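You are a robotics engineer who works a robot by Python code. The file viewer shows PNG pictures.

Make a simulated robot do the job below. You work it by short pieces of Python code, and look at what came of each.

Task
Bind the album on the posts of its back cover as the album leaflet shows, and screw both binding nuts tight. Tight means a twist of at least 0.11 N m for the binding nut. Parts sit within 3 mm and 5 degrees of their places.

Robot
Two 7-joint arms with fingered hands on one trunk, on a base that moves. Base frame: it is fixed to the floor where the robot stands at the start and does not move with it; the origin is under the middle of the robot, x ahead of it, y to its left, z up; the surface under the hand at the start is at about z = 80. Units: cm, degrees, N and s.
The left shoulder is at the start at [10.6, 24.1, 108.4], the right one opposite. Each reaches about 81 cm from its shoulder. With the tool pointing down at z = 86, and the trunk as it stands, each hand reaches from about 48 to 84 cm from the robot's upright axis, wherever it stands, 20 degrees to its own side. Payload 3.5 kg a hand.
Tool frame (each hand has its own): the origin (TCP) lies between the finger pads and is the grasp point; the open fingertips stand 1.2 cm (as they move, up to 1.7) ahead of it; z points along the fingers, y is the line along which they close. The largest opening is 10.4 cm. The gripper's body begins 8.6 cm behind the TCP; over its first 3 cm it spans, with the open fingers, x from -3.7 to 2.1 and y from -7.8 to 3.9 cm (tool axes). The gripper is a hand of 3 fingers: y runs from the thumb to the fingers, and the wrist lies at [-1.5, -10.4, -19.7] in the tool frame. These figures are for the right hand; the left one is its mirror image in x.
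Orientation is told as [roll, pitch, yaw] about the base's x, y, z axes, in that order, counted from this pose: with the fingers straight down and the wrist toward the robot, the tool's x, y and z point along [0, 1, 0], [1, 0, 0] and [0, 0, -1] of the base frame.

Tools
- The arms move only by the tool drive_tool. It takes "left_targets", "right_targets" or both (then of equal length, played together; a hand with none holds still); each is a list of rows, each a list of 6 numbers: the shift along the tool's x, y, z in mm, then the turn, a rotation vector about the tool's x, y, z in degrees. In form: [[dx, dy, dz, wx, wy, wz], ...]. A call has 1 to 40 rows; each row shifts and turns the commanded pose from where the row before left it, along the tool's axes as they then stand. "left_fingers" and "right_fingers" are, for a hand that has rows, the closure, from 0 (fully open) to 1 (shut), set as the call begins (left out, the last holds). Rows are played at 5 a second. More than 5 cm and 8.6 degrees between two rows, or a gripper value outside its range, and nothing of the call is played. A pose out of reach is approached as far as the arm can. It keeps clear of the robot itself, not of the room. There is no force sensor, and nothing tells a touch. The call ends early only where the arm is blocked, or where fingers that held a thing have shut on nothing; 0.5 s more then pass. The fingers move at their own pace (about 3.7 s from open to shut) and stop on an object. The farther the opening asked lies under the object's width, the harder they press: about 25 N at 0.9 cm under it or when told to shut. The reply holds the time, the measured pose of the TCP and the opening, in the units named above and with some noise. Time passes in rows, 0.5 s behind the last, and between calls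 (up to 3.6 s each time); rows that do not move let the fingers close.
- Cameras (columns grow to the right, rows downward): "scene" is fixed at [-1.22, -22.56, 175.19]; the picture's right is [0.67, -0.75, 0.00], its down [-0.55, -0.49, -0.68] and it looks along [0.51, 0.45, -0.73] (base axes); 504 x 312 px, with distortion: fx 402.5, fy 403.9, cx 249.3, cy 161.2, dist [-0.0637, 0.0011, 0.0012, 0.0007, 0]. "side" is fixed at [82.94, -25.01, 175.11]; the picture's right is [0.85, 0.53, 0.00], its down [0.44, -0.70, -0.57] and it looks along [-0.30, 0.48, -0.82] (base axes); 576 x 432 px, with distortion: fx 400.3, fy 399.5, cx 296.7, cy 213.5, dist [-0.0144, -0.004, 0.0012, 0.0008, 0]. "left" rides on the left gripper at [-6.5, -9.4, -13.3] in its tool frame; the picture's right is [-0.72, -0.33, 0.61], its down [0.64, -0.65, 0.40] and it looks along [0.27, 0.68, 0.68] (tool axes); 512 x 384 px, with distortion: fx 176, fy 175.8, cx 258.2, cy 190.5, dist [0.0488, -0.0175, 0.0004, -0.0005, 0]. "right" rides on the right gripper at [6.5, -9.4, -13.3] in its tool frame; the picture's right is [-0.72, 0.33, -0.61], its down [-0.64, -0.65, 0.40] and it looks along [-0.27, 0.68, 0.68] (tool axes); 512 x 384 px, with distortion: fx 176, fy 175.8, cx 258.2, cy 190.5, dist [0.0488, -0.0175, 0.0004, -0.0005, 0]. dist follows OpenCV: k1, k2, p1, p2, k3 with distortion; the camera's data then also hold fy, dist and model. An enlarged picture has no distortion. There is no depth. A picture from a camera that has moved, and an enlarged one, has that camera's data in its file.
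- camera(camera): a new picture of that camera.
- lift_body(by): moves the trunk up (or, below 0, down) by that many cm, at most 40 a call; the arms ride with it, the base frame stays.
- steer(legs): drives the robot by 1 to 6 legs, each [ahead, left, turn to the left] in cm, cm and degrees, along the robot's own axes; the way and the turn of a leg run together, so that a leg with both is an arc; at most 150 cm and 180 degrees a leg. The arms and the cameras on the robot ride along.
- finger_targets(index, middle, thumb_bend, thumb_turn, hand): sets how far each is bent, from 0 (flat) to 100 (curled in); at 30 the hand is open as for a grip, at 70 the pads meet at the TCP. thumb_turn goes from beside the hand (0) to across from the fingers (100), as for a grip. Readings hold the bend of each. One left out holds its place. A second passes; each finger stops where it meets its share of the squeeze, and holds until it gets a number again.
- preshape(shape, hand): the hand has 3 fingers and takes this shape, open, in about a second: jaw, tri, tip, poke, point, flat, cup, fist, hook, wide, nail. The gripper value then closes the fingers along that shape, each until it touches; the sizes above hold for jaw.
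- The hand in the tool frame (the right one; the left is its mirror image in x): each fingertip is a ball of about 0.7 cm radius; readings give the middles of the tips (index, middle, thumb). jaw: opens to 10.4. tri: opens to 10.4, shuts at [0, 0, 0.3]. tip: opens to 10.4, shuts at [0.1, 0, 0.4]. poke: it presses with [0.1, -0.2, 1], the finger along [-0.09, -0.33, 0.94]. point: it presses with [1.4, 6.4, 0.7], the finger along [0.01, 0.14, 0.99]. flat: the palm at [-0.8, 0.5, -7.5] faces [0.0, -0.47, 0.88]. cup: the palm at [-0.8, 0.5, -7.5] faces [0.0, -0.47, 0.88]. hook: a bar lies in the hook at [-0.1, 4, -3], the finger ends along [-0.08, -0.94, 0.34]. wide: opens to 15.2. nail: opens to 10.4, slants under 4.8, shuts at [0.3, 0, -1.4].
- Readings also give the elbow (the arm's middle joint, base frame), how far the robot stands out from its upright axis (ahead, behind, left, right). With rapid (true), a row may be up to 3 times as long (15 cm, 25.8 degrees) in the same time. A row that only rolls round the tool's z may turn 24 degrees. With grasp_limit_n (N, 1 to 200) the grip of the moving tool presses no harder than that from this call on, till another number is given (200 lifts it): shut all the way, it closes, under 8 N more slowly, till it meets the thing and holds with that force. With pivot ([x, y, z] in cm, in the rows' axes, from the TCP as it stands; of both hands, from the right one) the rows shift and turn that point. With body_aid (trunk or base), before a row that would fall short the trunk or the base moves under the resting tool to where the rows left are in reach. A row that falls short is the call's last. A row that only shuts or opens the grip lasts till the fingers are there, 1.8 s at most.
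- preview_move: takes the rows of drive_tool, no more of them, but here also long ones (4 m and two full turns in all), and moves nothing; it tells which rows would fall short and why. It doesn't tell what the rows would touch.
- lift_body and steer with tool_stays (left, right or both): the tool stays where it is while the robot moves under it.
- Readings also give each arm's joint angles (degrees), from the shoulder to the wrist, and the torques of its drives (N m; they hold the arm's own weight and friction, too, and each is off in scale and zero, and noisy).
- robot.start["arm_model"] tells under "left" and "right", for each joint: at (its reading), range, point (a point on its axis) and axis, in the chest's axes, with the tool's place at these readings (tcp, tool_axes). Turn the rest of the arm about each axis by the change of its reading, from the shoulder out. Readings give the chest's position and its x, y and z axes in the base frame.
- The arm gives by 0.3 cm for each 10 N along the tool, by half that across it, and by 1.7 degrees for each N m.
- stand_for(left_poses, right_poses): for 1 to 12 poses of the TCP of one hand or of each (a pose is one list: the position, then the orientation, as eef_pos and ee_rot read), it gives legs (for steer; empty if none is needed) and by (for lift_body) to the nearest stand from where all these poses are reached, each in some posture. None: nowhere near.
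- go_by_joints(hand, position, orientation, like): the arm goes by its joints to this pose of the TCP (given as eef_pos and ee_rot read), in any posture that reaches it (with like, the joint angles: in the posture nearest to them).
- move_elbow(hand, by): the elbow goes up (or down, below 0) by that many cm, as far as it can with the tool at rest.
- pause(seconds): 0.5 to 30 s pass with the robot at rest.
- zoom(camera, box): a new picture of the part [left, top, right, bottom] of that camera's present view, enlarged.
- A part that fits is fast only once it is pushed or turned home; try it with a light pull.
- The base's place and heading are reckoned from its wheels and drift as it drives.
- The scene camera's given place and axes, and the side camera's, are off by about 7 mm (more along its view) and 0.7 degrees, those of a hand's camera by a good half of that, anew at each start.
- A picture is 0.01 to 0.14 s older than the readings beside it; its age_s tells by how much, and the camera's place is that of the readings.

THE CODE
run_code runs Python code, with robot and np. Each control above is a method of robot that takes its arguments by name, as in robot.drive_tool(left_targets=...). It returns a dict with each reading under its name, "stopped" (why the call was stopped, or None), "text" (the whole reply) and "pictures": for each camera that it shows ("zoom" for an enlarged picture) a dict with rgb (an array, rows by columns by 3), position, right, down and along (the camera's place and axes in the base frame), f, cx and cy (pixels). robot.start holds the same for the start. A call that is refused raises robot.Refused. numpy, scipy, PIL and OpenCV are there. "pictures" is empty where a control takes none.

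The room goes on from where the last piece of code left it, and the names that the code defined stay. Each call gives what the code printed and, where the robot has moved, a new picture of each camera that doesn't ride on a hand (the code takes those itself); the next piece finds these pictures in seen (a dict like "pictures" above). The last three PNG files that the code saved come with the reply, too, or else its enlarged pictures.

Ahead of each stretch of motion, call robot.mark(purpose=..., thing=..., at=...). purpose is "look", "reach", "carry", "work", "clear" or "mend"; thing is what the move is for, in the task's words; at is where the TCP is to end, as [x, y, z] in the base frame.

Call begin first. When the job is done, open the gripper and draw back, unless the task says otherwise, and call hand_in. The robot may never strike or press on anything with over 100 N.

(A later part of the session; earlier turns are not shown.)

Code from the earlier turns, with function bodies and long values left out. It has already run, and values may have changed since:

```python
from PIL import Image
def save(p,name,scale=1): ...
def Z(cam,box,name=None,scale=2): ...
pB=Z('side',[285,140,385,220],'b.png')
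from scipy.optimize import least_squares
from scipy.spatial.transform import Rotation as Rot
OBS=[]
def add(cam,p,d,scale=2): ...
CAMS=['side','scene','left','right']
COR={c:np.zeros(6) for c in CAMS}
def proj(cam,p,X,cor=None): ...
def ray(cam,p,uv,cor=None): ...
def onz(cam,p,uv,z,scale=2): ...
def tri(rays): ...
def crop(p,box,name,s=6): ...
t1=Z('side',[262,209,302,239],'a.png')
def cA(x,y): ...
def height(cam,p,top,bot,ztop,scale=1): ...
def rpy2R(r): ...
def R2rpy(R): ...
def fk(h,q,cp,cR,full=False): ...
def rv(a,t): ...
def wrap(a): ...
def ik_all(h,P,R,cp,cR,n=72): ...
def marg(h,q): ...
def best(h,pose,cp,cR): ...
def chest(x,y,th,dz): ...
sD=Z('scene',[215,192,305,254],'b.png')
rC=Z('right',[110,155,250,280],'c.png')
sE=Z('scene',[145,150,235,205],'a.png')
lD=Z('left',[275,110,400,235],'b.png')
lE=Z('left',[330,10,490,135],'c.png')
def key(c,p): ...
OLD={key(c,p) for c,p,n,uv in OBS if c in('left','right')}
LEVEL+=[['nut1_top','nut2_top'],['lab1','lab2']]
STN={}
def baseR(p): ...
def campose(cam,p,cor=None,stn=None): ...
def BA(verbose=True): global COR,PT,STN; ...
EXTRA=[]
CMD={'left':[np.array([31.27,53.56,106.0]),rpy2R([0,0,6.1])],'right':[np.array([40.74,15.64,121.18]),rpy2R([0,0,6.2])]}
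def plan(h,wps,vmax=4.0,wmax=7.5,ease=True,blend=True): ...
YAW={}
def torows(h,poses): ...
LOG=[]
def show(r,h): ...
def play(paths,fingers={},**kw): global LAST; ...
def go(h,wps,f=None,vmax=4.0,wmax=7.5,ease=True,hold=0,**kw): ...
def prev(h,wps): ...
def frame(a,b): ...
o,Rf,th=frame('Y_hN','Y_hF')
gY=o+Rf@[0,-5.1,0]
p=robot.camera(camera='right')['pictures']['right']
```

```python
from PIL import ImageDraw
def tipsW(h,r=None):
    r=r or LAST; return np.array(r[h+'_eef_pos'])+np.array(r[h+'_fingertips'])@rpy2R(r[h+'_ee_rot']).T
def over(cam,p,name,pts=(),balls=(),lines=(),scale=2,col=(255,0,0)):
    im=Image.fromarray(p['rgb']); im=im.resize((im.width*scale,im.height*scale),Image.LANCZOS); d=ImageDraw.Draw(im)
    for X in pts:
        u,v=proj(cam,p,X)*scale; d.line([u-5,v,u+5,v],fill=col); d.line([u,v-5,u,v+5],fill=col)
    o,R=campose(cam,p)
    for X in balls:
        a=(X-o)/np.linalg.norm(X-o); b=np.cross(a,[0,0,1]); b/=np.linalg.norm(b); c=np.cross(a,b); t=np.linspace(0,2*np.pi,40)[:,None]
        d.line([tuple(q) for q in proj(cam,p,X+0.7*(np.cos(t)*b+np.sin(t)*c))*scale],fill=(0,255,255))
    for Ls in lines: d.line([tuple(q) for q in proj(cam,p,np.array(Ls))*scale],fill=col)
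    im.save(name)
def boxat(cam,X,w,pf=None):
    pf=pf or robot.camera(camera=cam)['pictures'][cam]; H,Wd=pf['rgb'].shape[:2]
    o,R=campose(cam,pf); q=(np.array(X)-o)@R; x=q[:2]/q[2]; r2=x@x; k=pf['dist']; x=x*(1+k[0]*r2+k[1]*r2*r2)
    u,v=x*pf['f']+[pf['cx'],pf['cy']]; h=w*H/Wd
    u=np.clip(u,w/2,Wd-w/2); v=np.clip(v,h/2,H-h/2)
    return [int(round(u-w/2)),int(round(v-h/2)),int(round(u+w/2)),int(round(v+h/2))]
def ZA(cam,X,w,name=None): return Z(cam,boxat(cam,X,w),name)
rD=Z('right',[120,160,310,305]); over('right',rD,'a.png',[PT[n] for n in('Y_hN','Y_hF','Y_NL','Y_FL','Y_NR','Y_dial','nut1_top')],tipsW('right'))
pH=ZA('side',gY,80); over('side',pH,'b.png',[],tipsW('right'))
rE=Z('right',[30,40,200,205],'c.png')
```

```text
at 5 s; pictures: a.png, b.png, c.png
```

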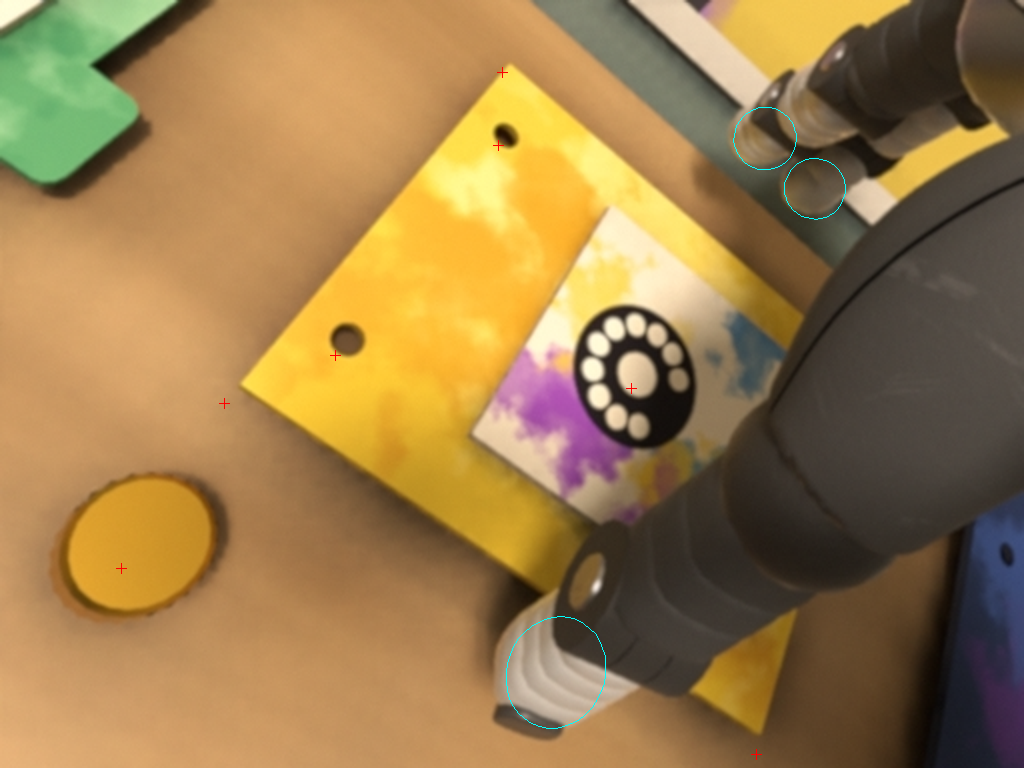

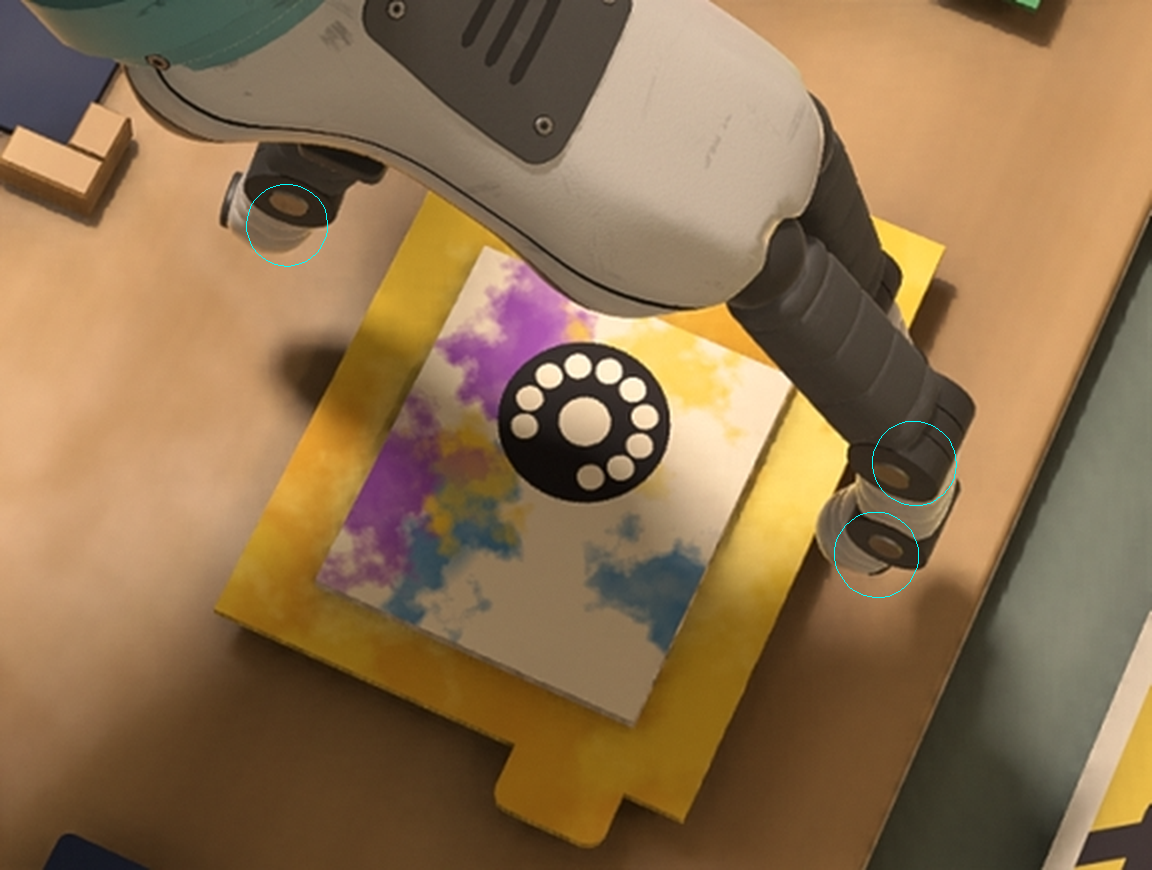

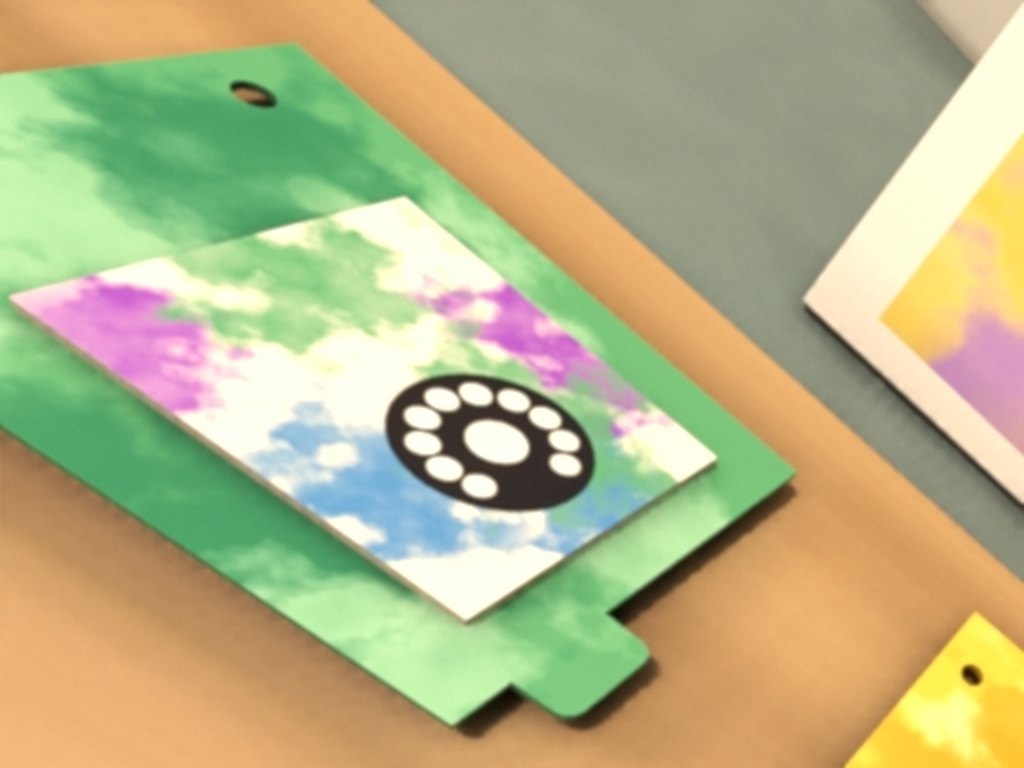

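```python
add('right',rD,dict(Y_hN=(347.5,339.5),Y_hF=(506,135),Y_NL=(239.5,384),Y_FL=(511,63),Y_NR=(762,735),Y_dial=(637,374),nut1_top=(141,543)))
add('right',rE,dict(G_hF=(253.5,94.5),G_FL=(297,43),G_FR=(797,472),G_NR=(455,725),G_dial=(496.5,442),Y_hF=(972,675)))
OBS[:]=[o for o in OBS if not(o[0]=='left' and o[2] in('nut1_top','Y_NL'))]
BA()
for n in ['postN_top','postF_top','postN_base','Y_hN','Y_hF','nut1_top','nut2_top','lab1','S1_h1']: print(n,PT[n])
print(np.linalg.norm(PT['Y_hN']-PT['Y_hF']),np.linalg.norm(PT['Y_NL']-PT['Y_FL']))
over('right',rD,'a.png',[PT[n] for n in('Y_hN','Y_hF','Y_NL','Y_FL','Y_NR','Y_dial','nut1_top')],tipsW('right'))
over('side',pH,'b.png',[],tipsW('right'))
sF=ZA('scene',gY+[0,0,2],84); over('scene',sF,'c.png',[],tipsW('right'))
print(rpy2R(LAST['right_ee_rot']).T@(rD['position']-LAST['right_eef_pos']))
```

```text
rms 0.6254052632959544
side [ 0.496  0.1   -0.078 -0.189 -0.458  0.266] [0.256 0.219 0.239 0.057 0.109 0.11 ]
scene [-0.113  0.192 -0.468 -0.086 -0.185 -0.444] [0.235 0.2   0.27  0.072 0.104 0.096]
left [ 0.017  0.008  0.044  0.054 -0.143  0.29 ] [0.171 0.173 0.247 0.104 0.085 0.095]
right [ 0.006  0.031 -0.238 -0.027  0.289 -0.173] [0.175 0.166 0.235 0.093 0.087 0.099]
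odo [ 0.125 -0.035 -0.041] post sd [0.206 0.167 0.224]
left [ 22.6   45.84 119.23] [ 0.028 -0.036  0.062 -0.    -0.021 -0.053]
left [ 32.07  26.48 119.34] [-0.024  0.039 -0.063  0.014  0.018  0.046]
right [ 30.8   21.02 134.43] [ 0.038  0.041  0.014  0.023 -0.011  0.017]
right [ 37.52   0.98 134.32] [ 0.029 -0.04   0.02  -0.042 -0.017 -0.052]
right [53.59 17.71 98.15] [-0.075 -0.005 -0.031  0.005  0.026  0.034]
postN_top [44.054 23.319 83.82 ]
postF_top [49.597 23.964 83.817]
postN_base [44.046 23.324 81.149]
Y_hN [60.5   16.948 81.815]
Y_hF [66.053 17.596 81.81 ]
nut1_top [56.304 17.015 82.129]
nut2_top [41.387 50.991 82.119]
lab1 [39.53  40.483 80.877]
S1_h1 [52.85   5.188 81.132]
5.58990644616841 8.775547836056827
[  6.44   -9.264 -13.279]
at 5 s; pictures: a.png, b.png, c.png
```

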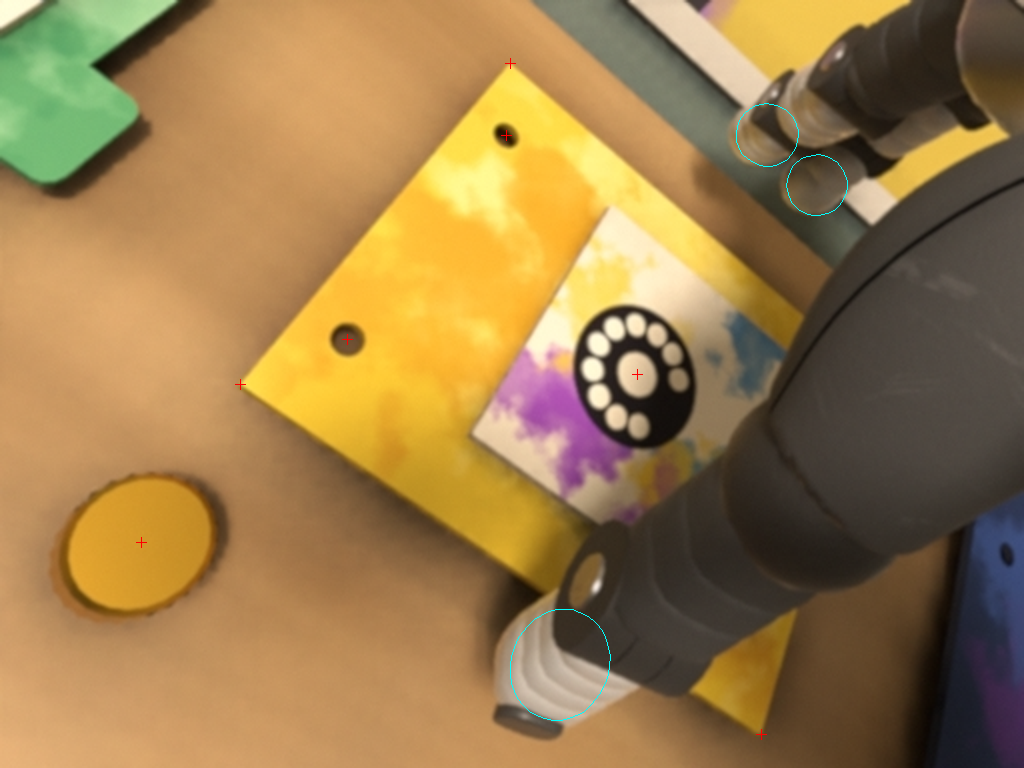

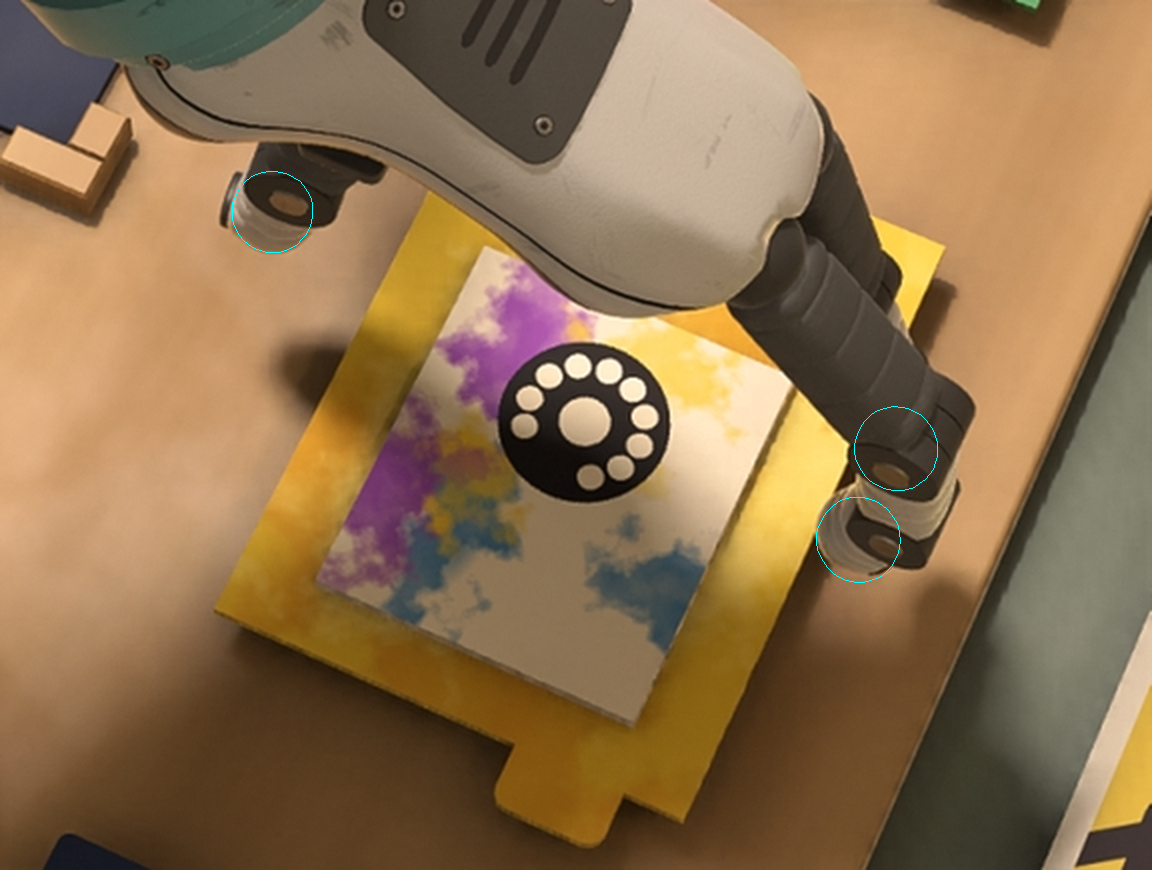

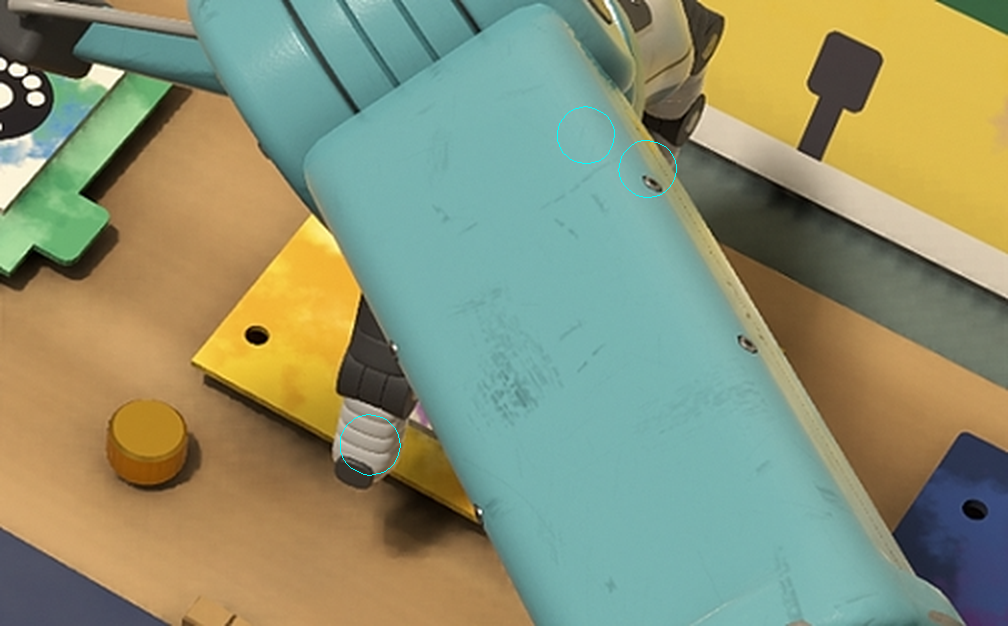

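```python
CMD['right'][0]=np.array([63.57,12.36,84.84])
o,Rf,th=frame('Y_hN','Y_hF'); gY=o+Rf@[0,-5.1,0]; print(gY,th)
r=go('right',[[gY[0],gY[1],83.5,0,0,th],[gY[0],gY[1],82.12,0,0,th]],vmax=1.2)
rF=Z('right',[140,150,330,315]); over('right',rF,'a.png',[PT[n] for n in('Y_hN','Y_hF','Y_NL','Y_FL','Y_NR','Y_dial','nut1_top')],tipsW('right'))
pH=ZA('side',gY,80); over('side',pH,'b.png',[],tipsW('right'))
sF=ZA('scene',gY+[0,0,0],84); over('scene',sF,'c.png',[],tipsW('right'))
print(tipsW('right'))
```

```text
[63.868 12.207 81.813] 6.656269661997714
right pos [63.84, 12.04, 82.2] rot [0.1, 0.0, 6.6] err [-0.028 -0.167  0.08 ] gap 9.73 
 tips [[0.59, 5.69, 0.3], [-1.14, 5.73, 0.43], [0.0, -5.75, 0.12]] bend [31.0, 32.0, 33.0, 97.0] 
 q [98.5, 22.2, -93.7, 72.7, 55.1, -61.6, 60.6] tau [16.76, -0.77, 5.77, 0.59, -0.52, 0.49, -0.05] chest [2.05, 17.0, 108.9] stopped None t 6.0
[[69.424 13.281 81.901]
 [69.663 11.567 81.768]
 [58.128 11.379 82.08 ]]
at 6 s; pictures: scene, side, a.png, b.png, c.png
```

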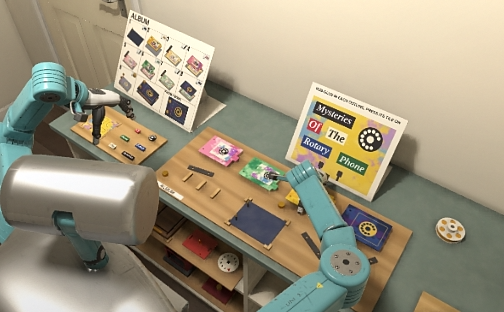

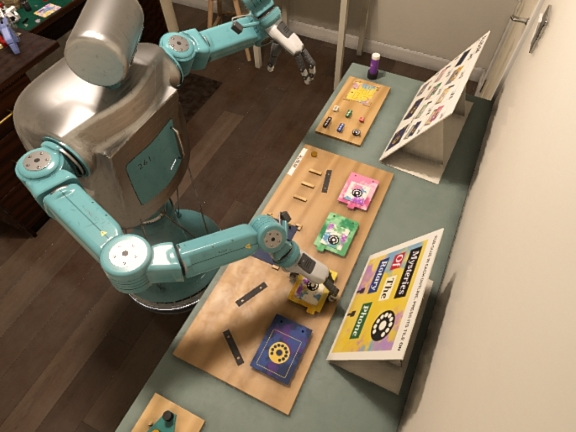

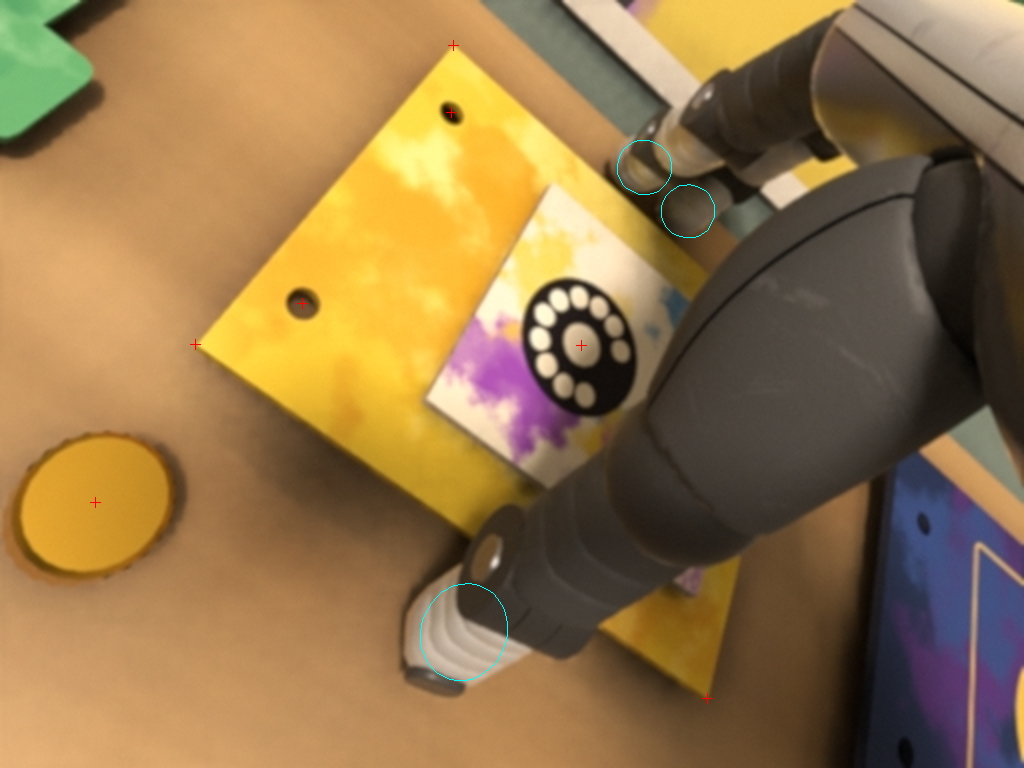

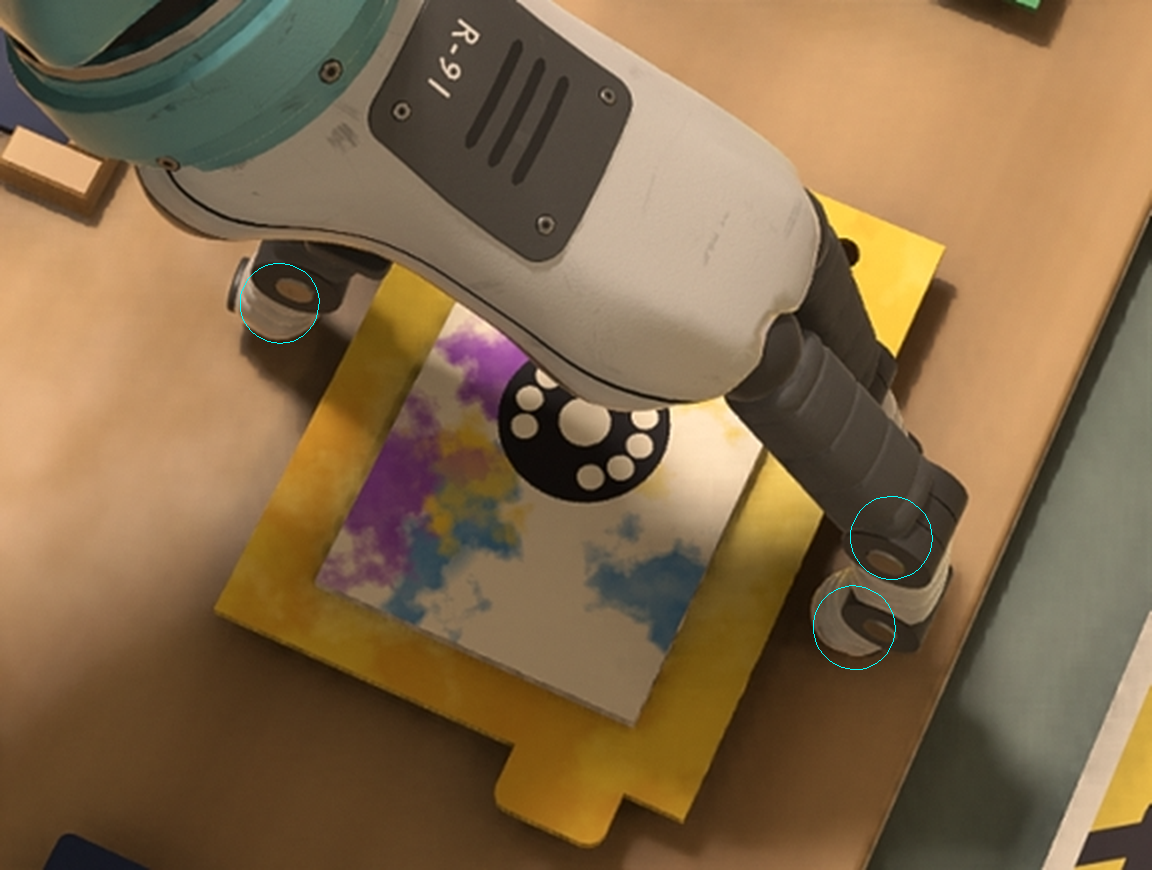

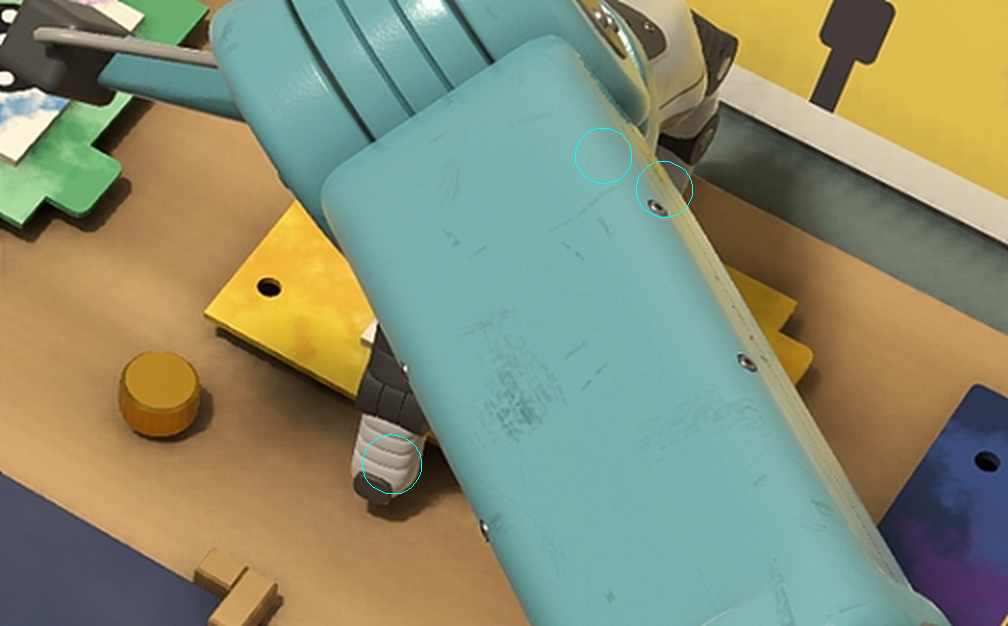

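```python
r=go('right',[[gY[0],gY[1],81.97,0,0,th]],f=1.0,hold=2,grasp_limit_n=10)
rG=Z('right',[140,150,330,315]); over('right',rG,'a.png',[PT[n] for n in('Y_hN','Y_hF','Y_NL','Y_FL','Y_NR','Y_dial','nut1_top')],tipsW('right'))
pH=ZA('side',gY,80); over('side',pH,'b.png',[],tipsW('right'))
print(tipsW('right'))
```

```text
right pos [63.84, 12.02, 82.13] rot [0.1, 0.0, 6.6] err [-0.028 -0.187  0.16 ] gap 8.35 
 tips [[0.62, 4.98, 0.41], [-1.09, 4.96, 0.42], [0.02, -4.79, 0.33]] bend [37.0, 37.0, 39.0, 98.0] 
 q [98.3, 22.2, -93.7, 72.7, 55.0, -61.5, 60.7] tau [17.14, -0.58, 5.83, 0.38, -0.39, 0.42, -0.14] chest [2.05, 17.01, 108.9] stopped None t 7.1
[[68.716 13.209 81.721]
 [68.892 11.508 81.708]
 [59.079 11.49  81.8  ]]
at 7 s; pictures: scene, side, a.png, b.png
```

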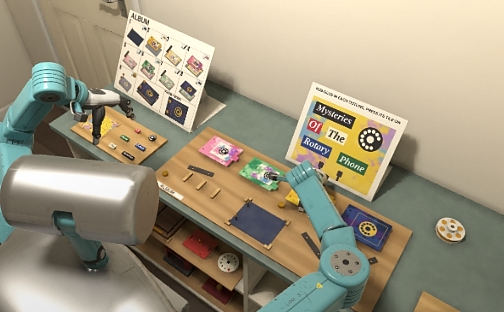

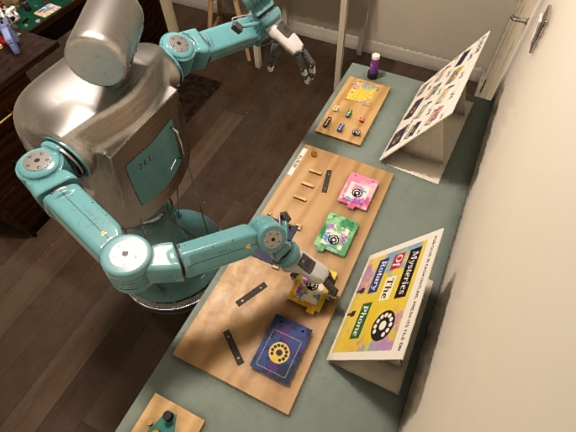

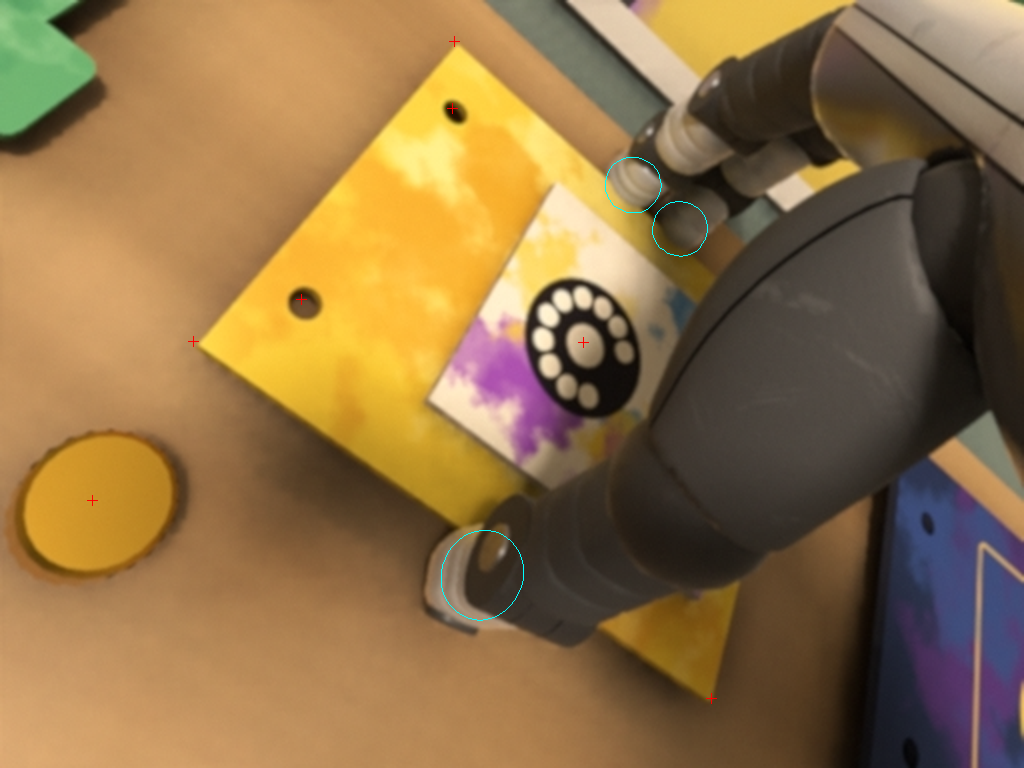

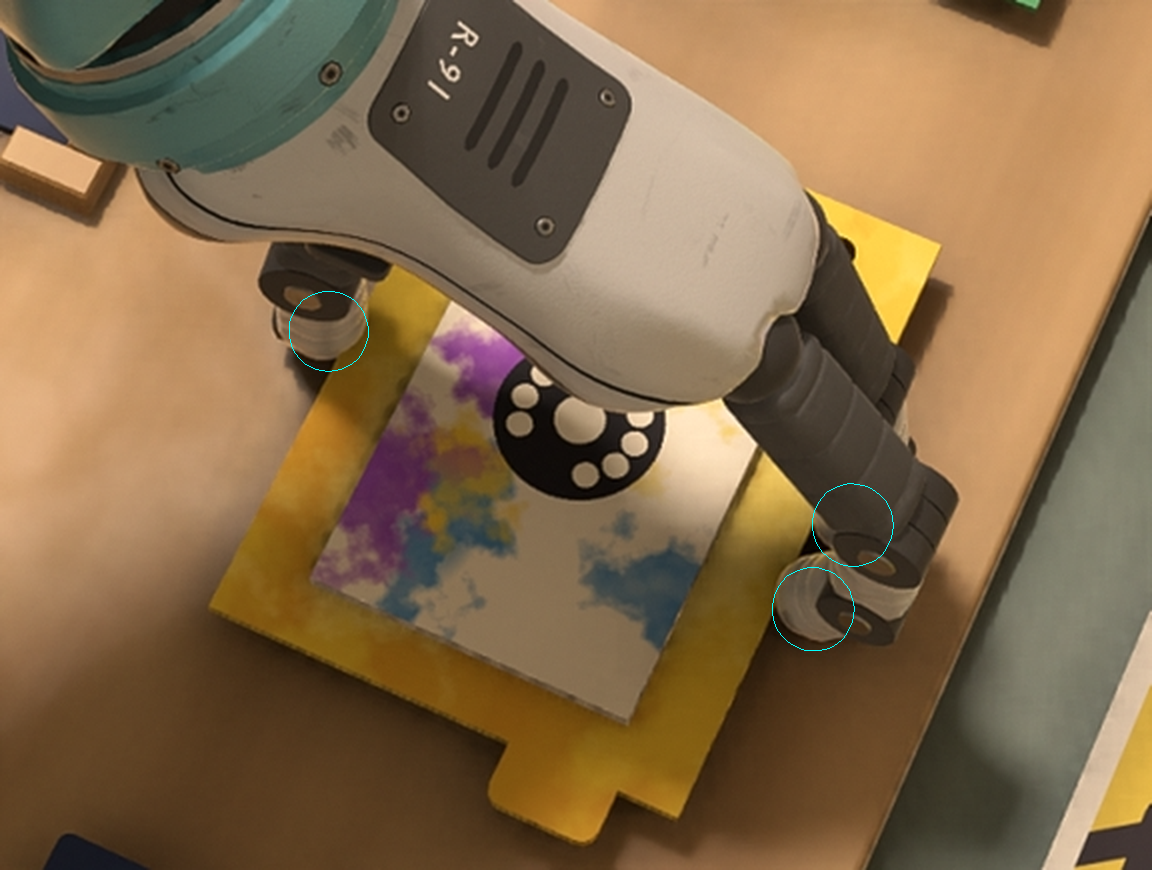

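```python
oP,RP,thP=frame('postN_top','postF_top'); print(oP,thP)
tY=oP+RP@[0.05,-5.25,0]
robot.mark(purpose='carry',thing='yellow page',at=[float(tY[0]),float(tY[1]),82.2])
r=go('right',[[gY[0]-.2,gY[1],84.5,0,0,th]],vmax=1.2)
rH=Z('right',[140,150,330,315],'a.png')
```

```text
[46.825 23.642 83.819] 6.633398409466129
right pos [63.73, 12.1, 84.39] rot [0.1, 0.0, 6.6] err [ 0.062 -0.107 -0.11 ] gap 5.4 
 tips [[0.63, 3.64, 0.41], [-1.1, 3.83, 0.45], [0.01, -2.92, 0.3]] bend [47.0, 47.0, 51.0, 100.0] 
 q [100.2, 22.8, -92.4, 74.2, 56.4, -63.9, 59.8] tau [17.4, 0.01, 6.19, 0.41, -0.44, 0.36, -0.03] chest [2.06, 17.01, 108.9] stopped stopped in row 4 (right hand): the held thing left the tool; the commanded pose is now the measured one t 8.2
at 8 s; pictures: scene, side, a.png
```

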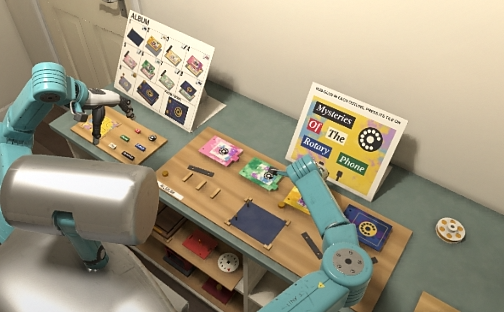

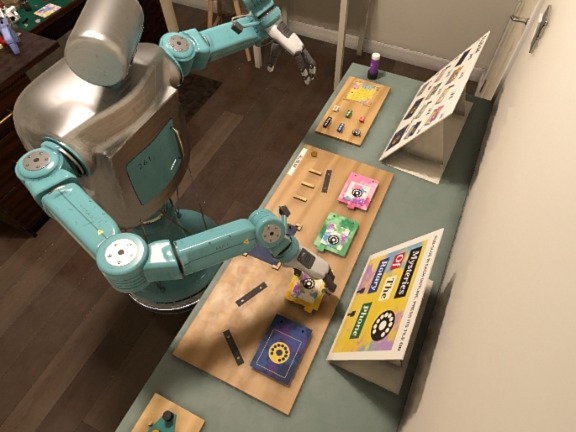

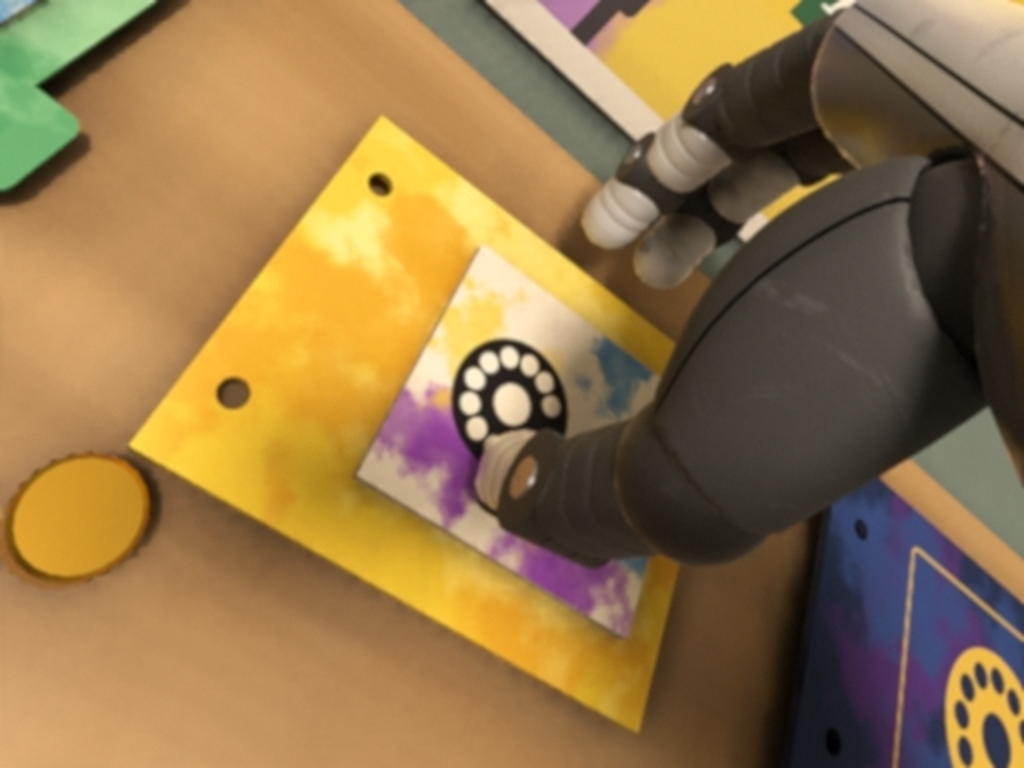

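```python
pI=ZA('side',gY,80,'a.png')
rr=LOG[-2][2]; T=tipsW('right',rr)
sh=onz('side',t1,(866,624),81.13); Ld=sh-PT['postF_top']; Ld/=-Ld[2]; print(Ld)
t=np.linspace(0,2*np.pi,40)[:,None]
def shadow(X,z):
    a=Ld/np.linalg.norm(Ld); b=np.cross(a,[0,1,0]); b/=np.linalg.norm(b); c=np.cross(a,b); C=X+.7*(np.cos(t)*b+np.sin(t)*c); return C+Ld*(C[:,2:3]-z)
over('side',pH,'t.png',[],T,[shadow(X,80.81) for X in T],scale=6)
im=Image.open('t.png'); o=Image.new('RGB',(1400,700)); o.paste(im.crop((600,650,1300,1350)),(0,0)); o.paste(im.crop((2150,1450,2850,2150)),(700,0)); o.save('b.png')
crop(rG,[180,30,400,340],'c.png',4)
```

```text
[ 0.334 -0.104 -1.   ]
at 10 s; pictures: a.png, b.png, c.png
```

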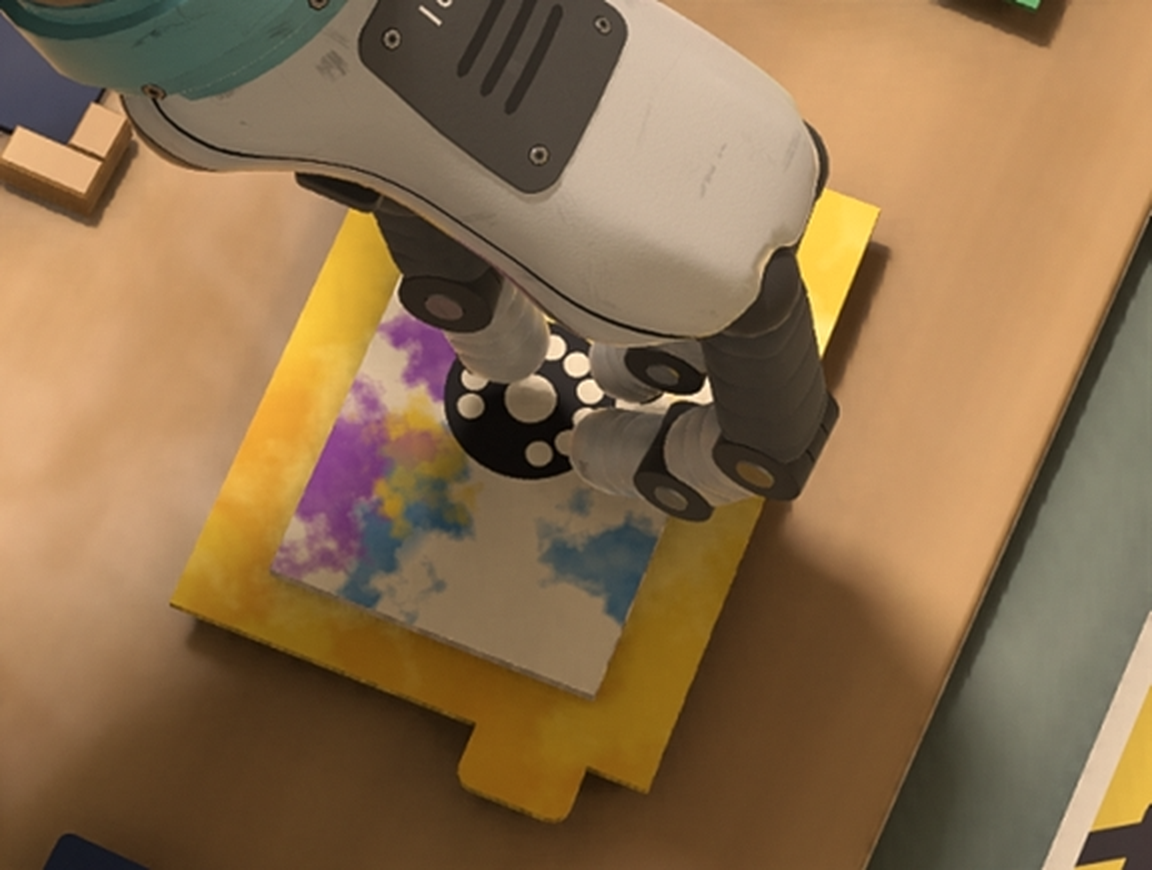

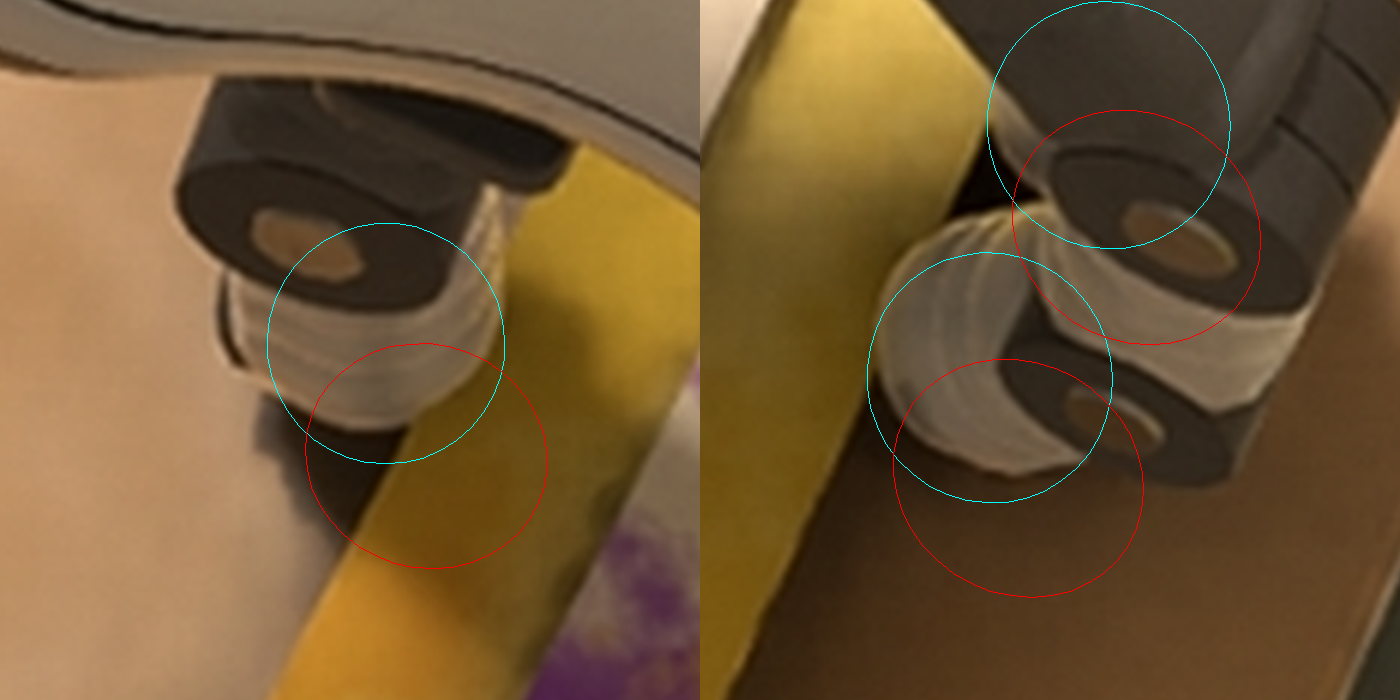

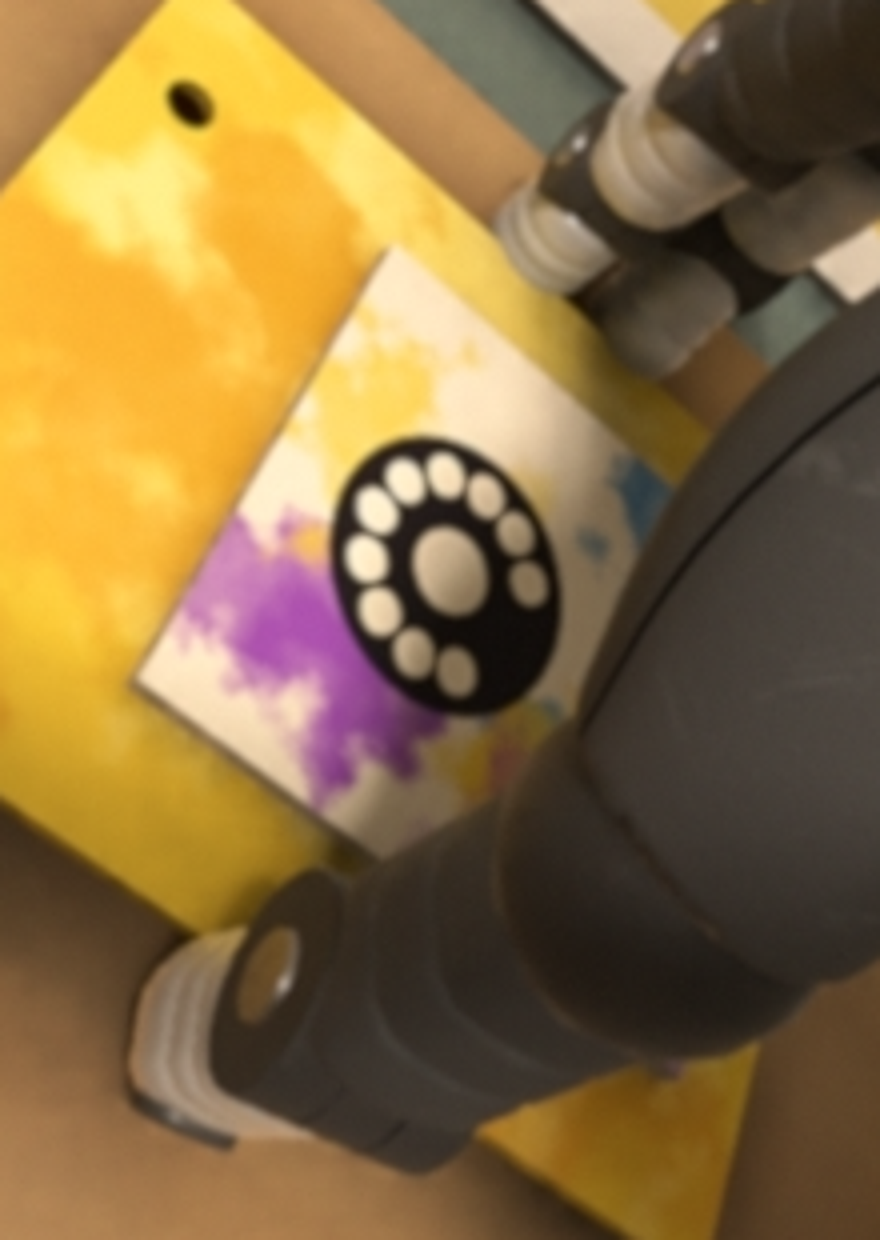

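```python
def T2(obs):
    rs=[ray(c,p,np.array(uv)/2) for c,p,uv in obs]; X=tri(rs); return X,[round(float(np.linalg.norm(np.cross(X-o,d))),3) for o,d in rs]
print('nail',T2([('scene',sF,(373,488)),('right',rF,(435,679)),('side',pH,(238,284))]),tipsW('right',LOG[1][2])[2])
crop(sF,[150,180,250,280],'a.png',8)
crop(rF,[170,230,320,370],'b.png',6)
rI=Z('right',[140,150,330,315]); save(rI,'c.png',2)
for q in [(169,602),(881,208),(648,791)]: print(onz('side',pI,q,81.81))
for q in [(233.5,393),(380,184.5),(128,445),(383,114),(639,733)]: print(onz('right',rH,q,81.81))
```

```text
nail (array([57.318, 11.344, 81.996]), [0.025, 0.04, 0.039]) [58.128 11.379 82.08 ]
[59.454  5.751 81.81 ]
[66.195 18.722 81.81 ]
[68.143  7.183 81.81 ]
[59.146 16.611 81.81 ]
[64.626 17.534 81.81 ]
[57.431 17.248 81.81 ]
[66.115 18.677 81.81 ]
[59.349  5.747 81.81 ]
at 10 s; pictures: a.png, b.png, c.png
```

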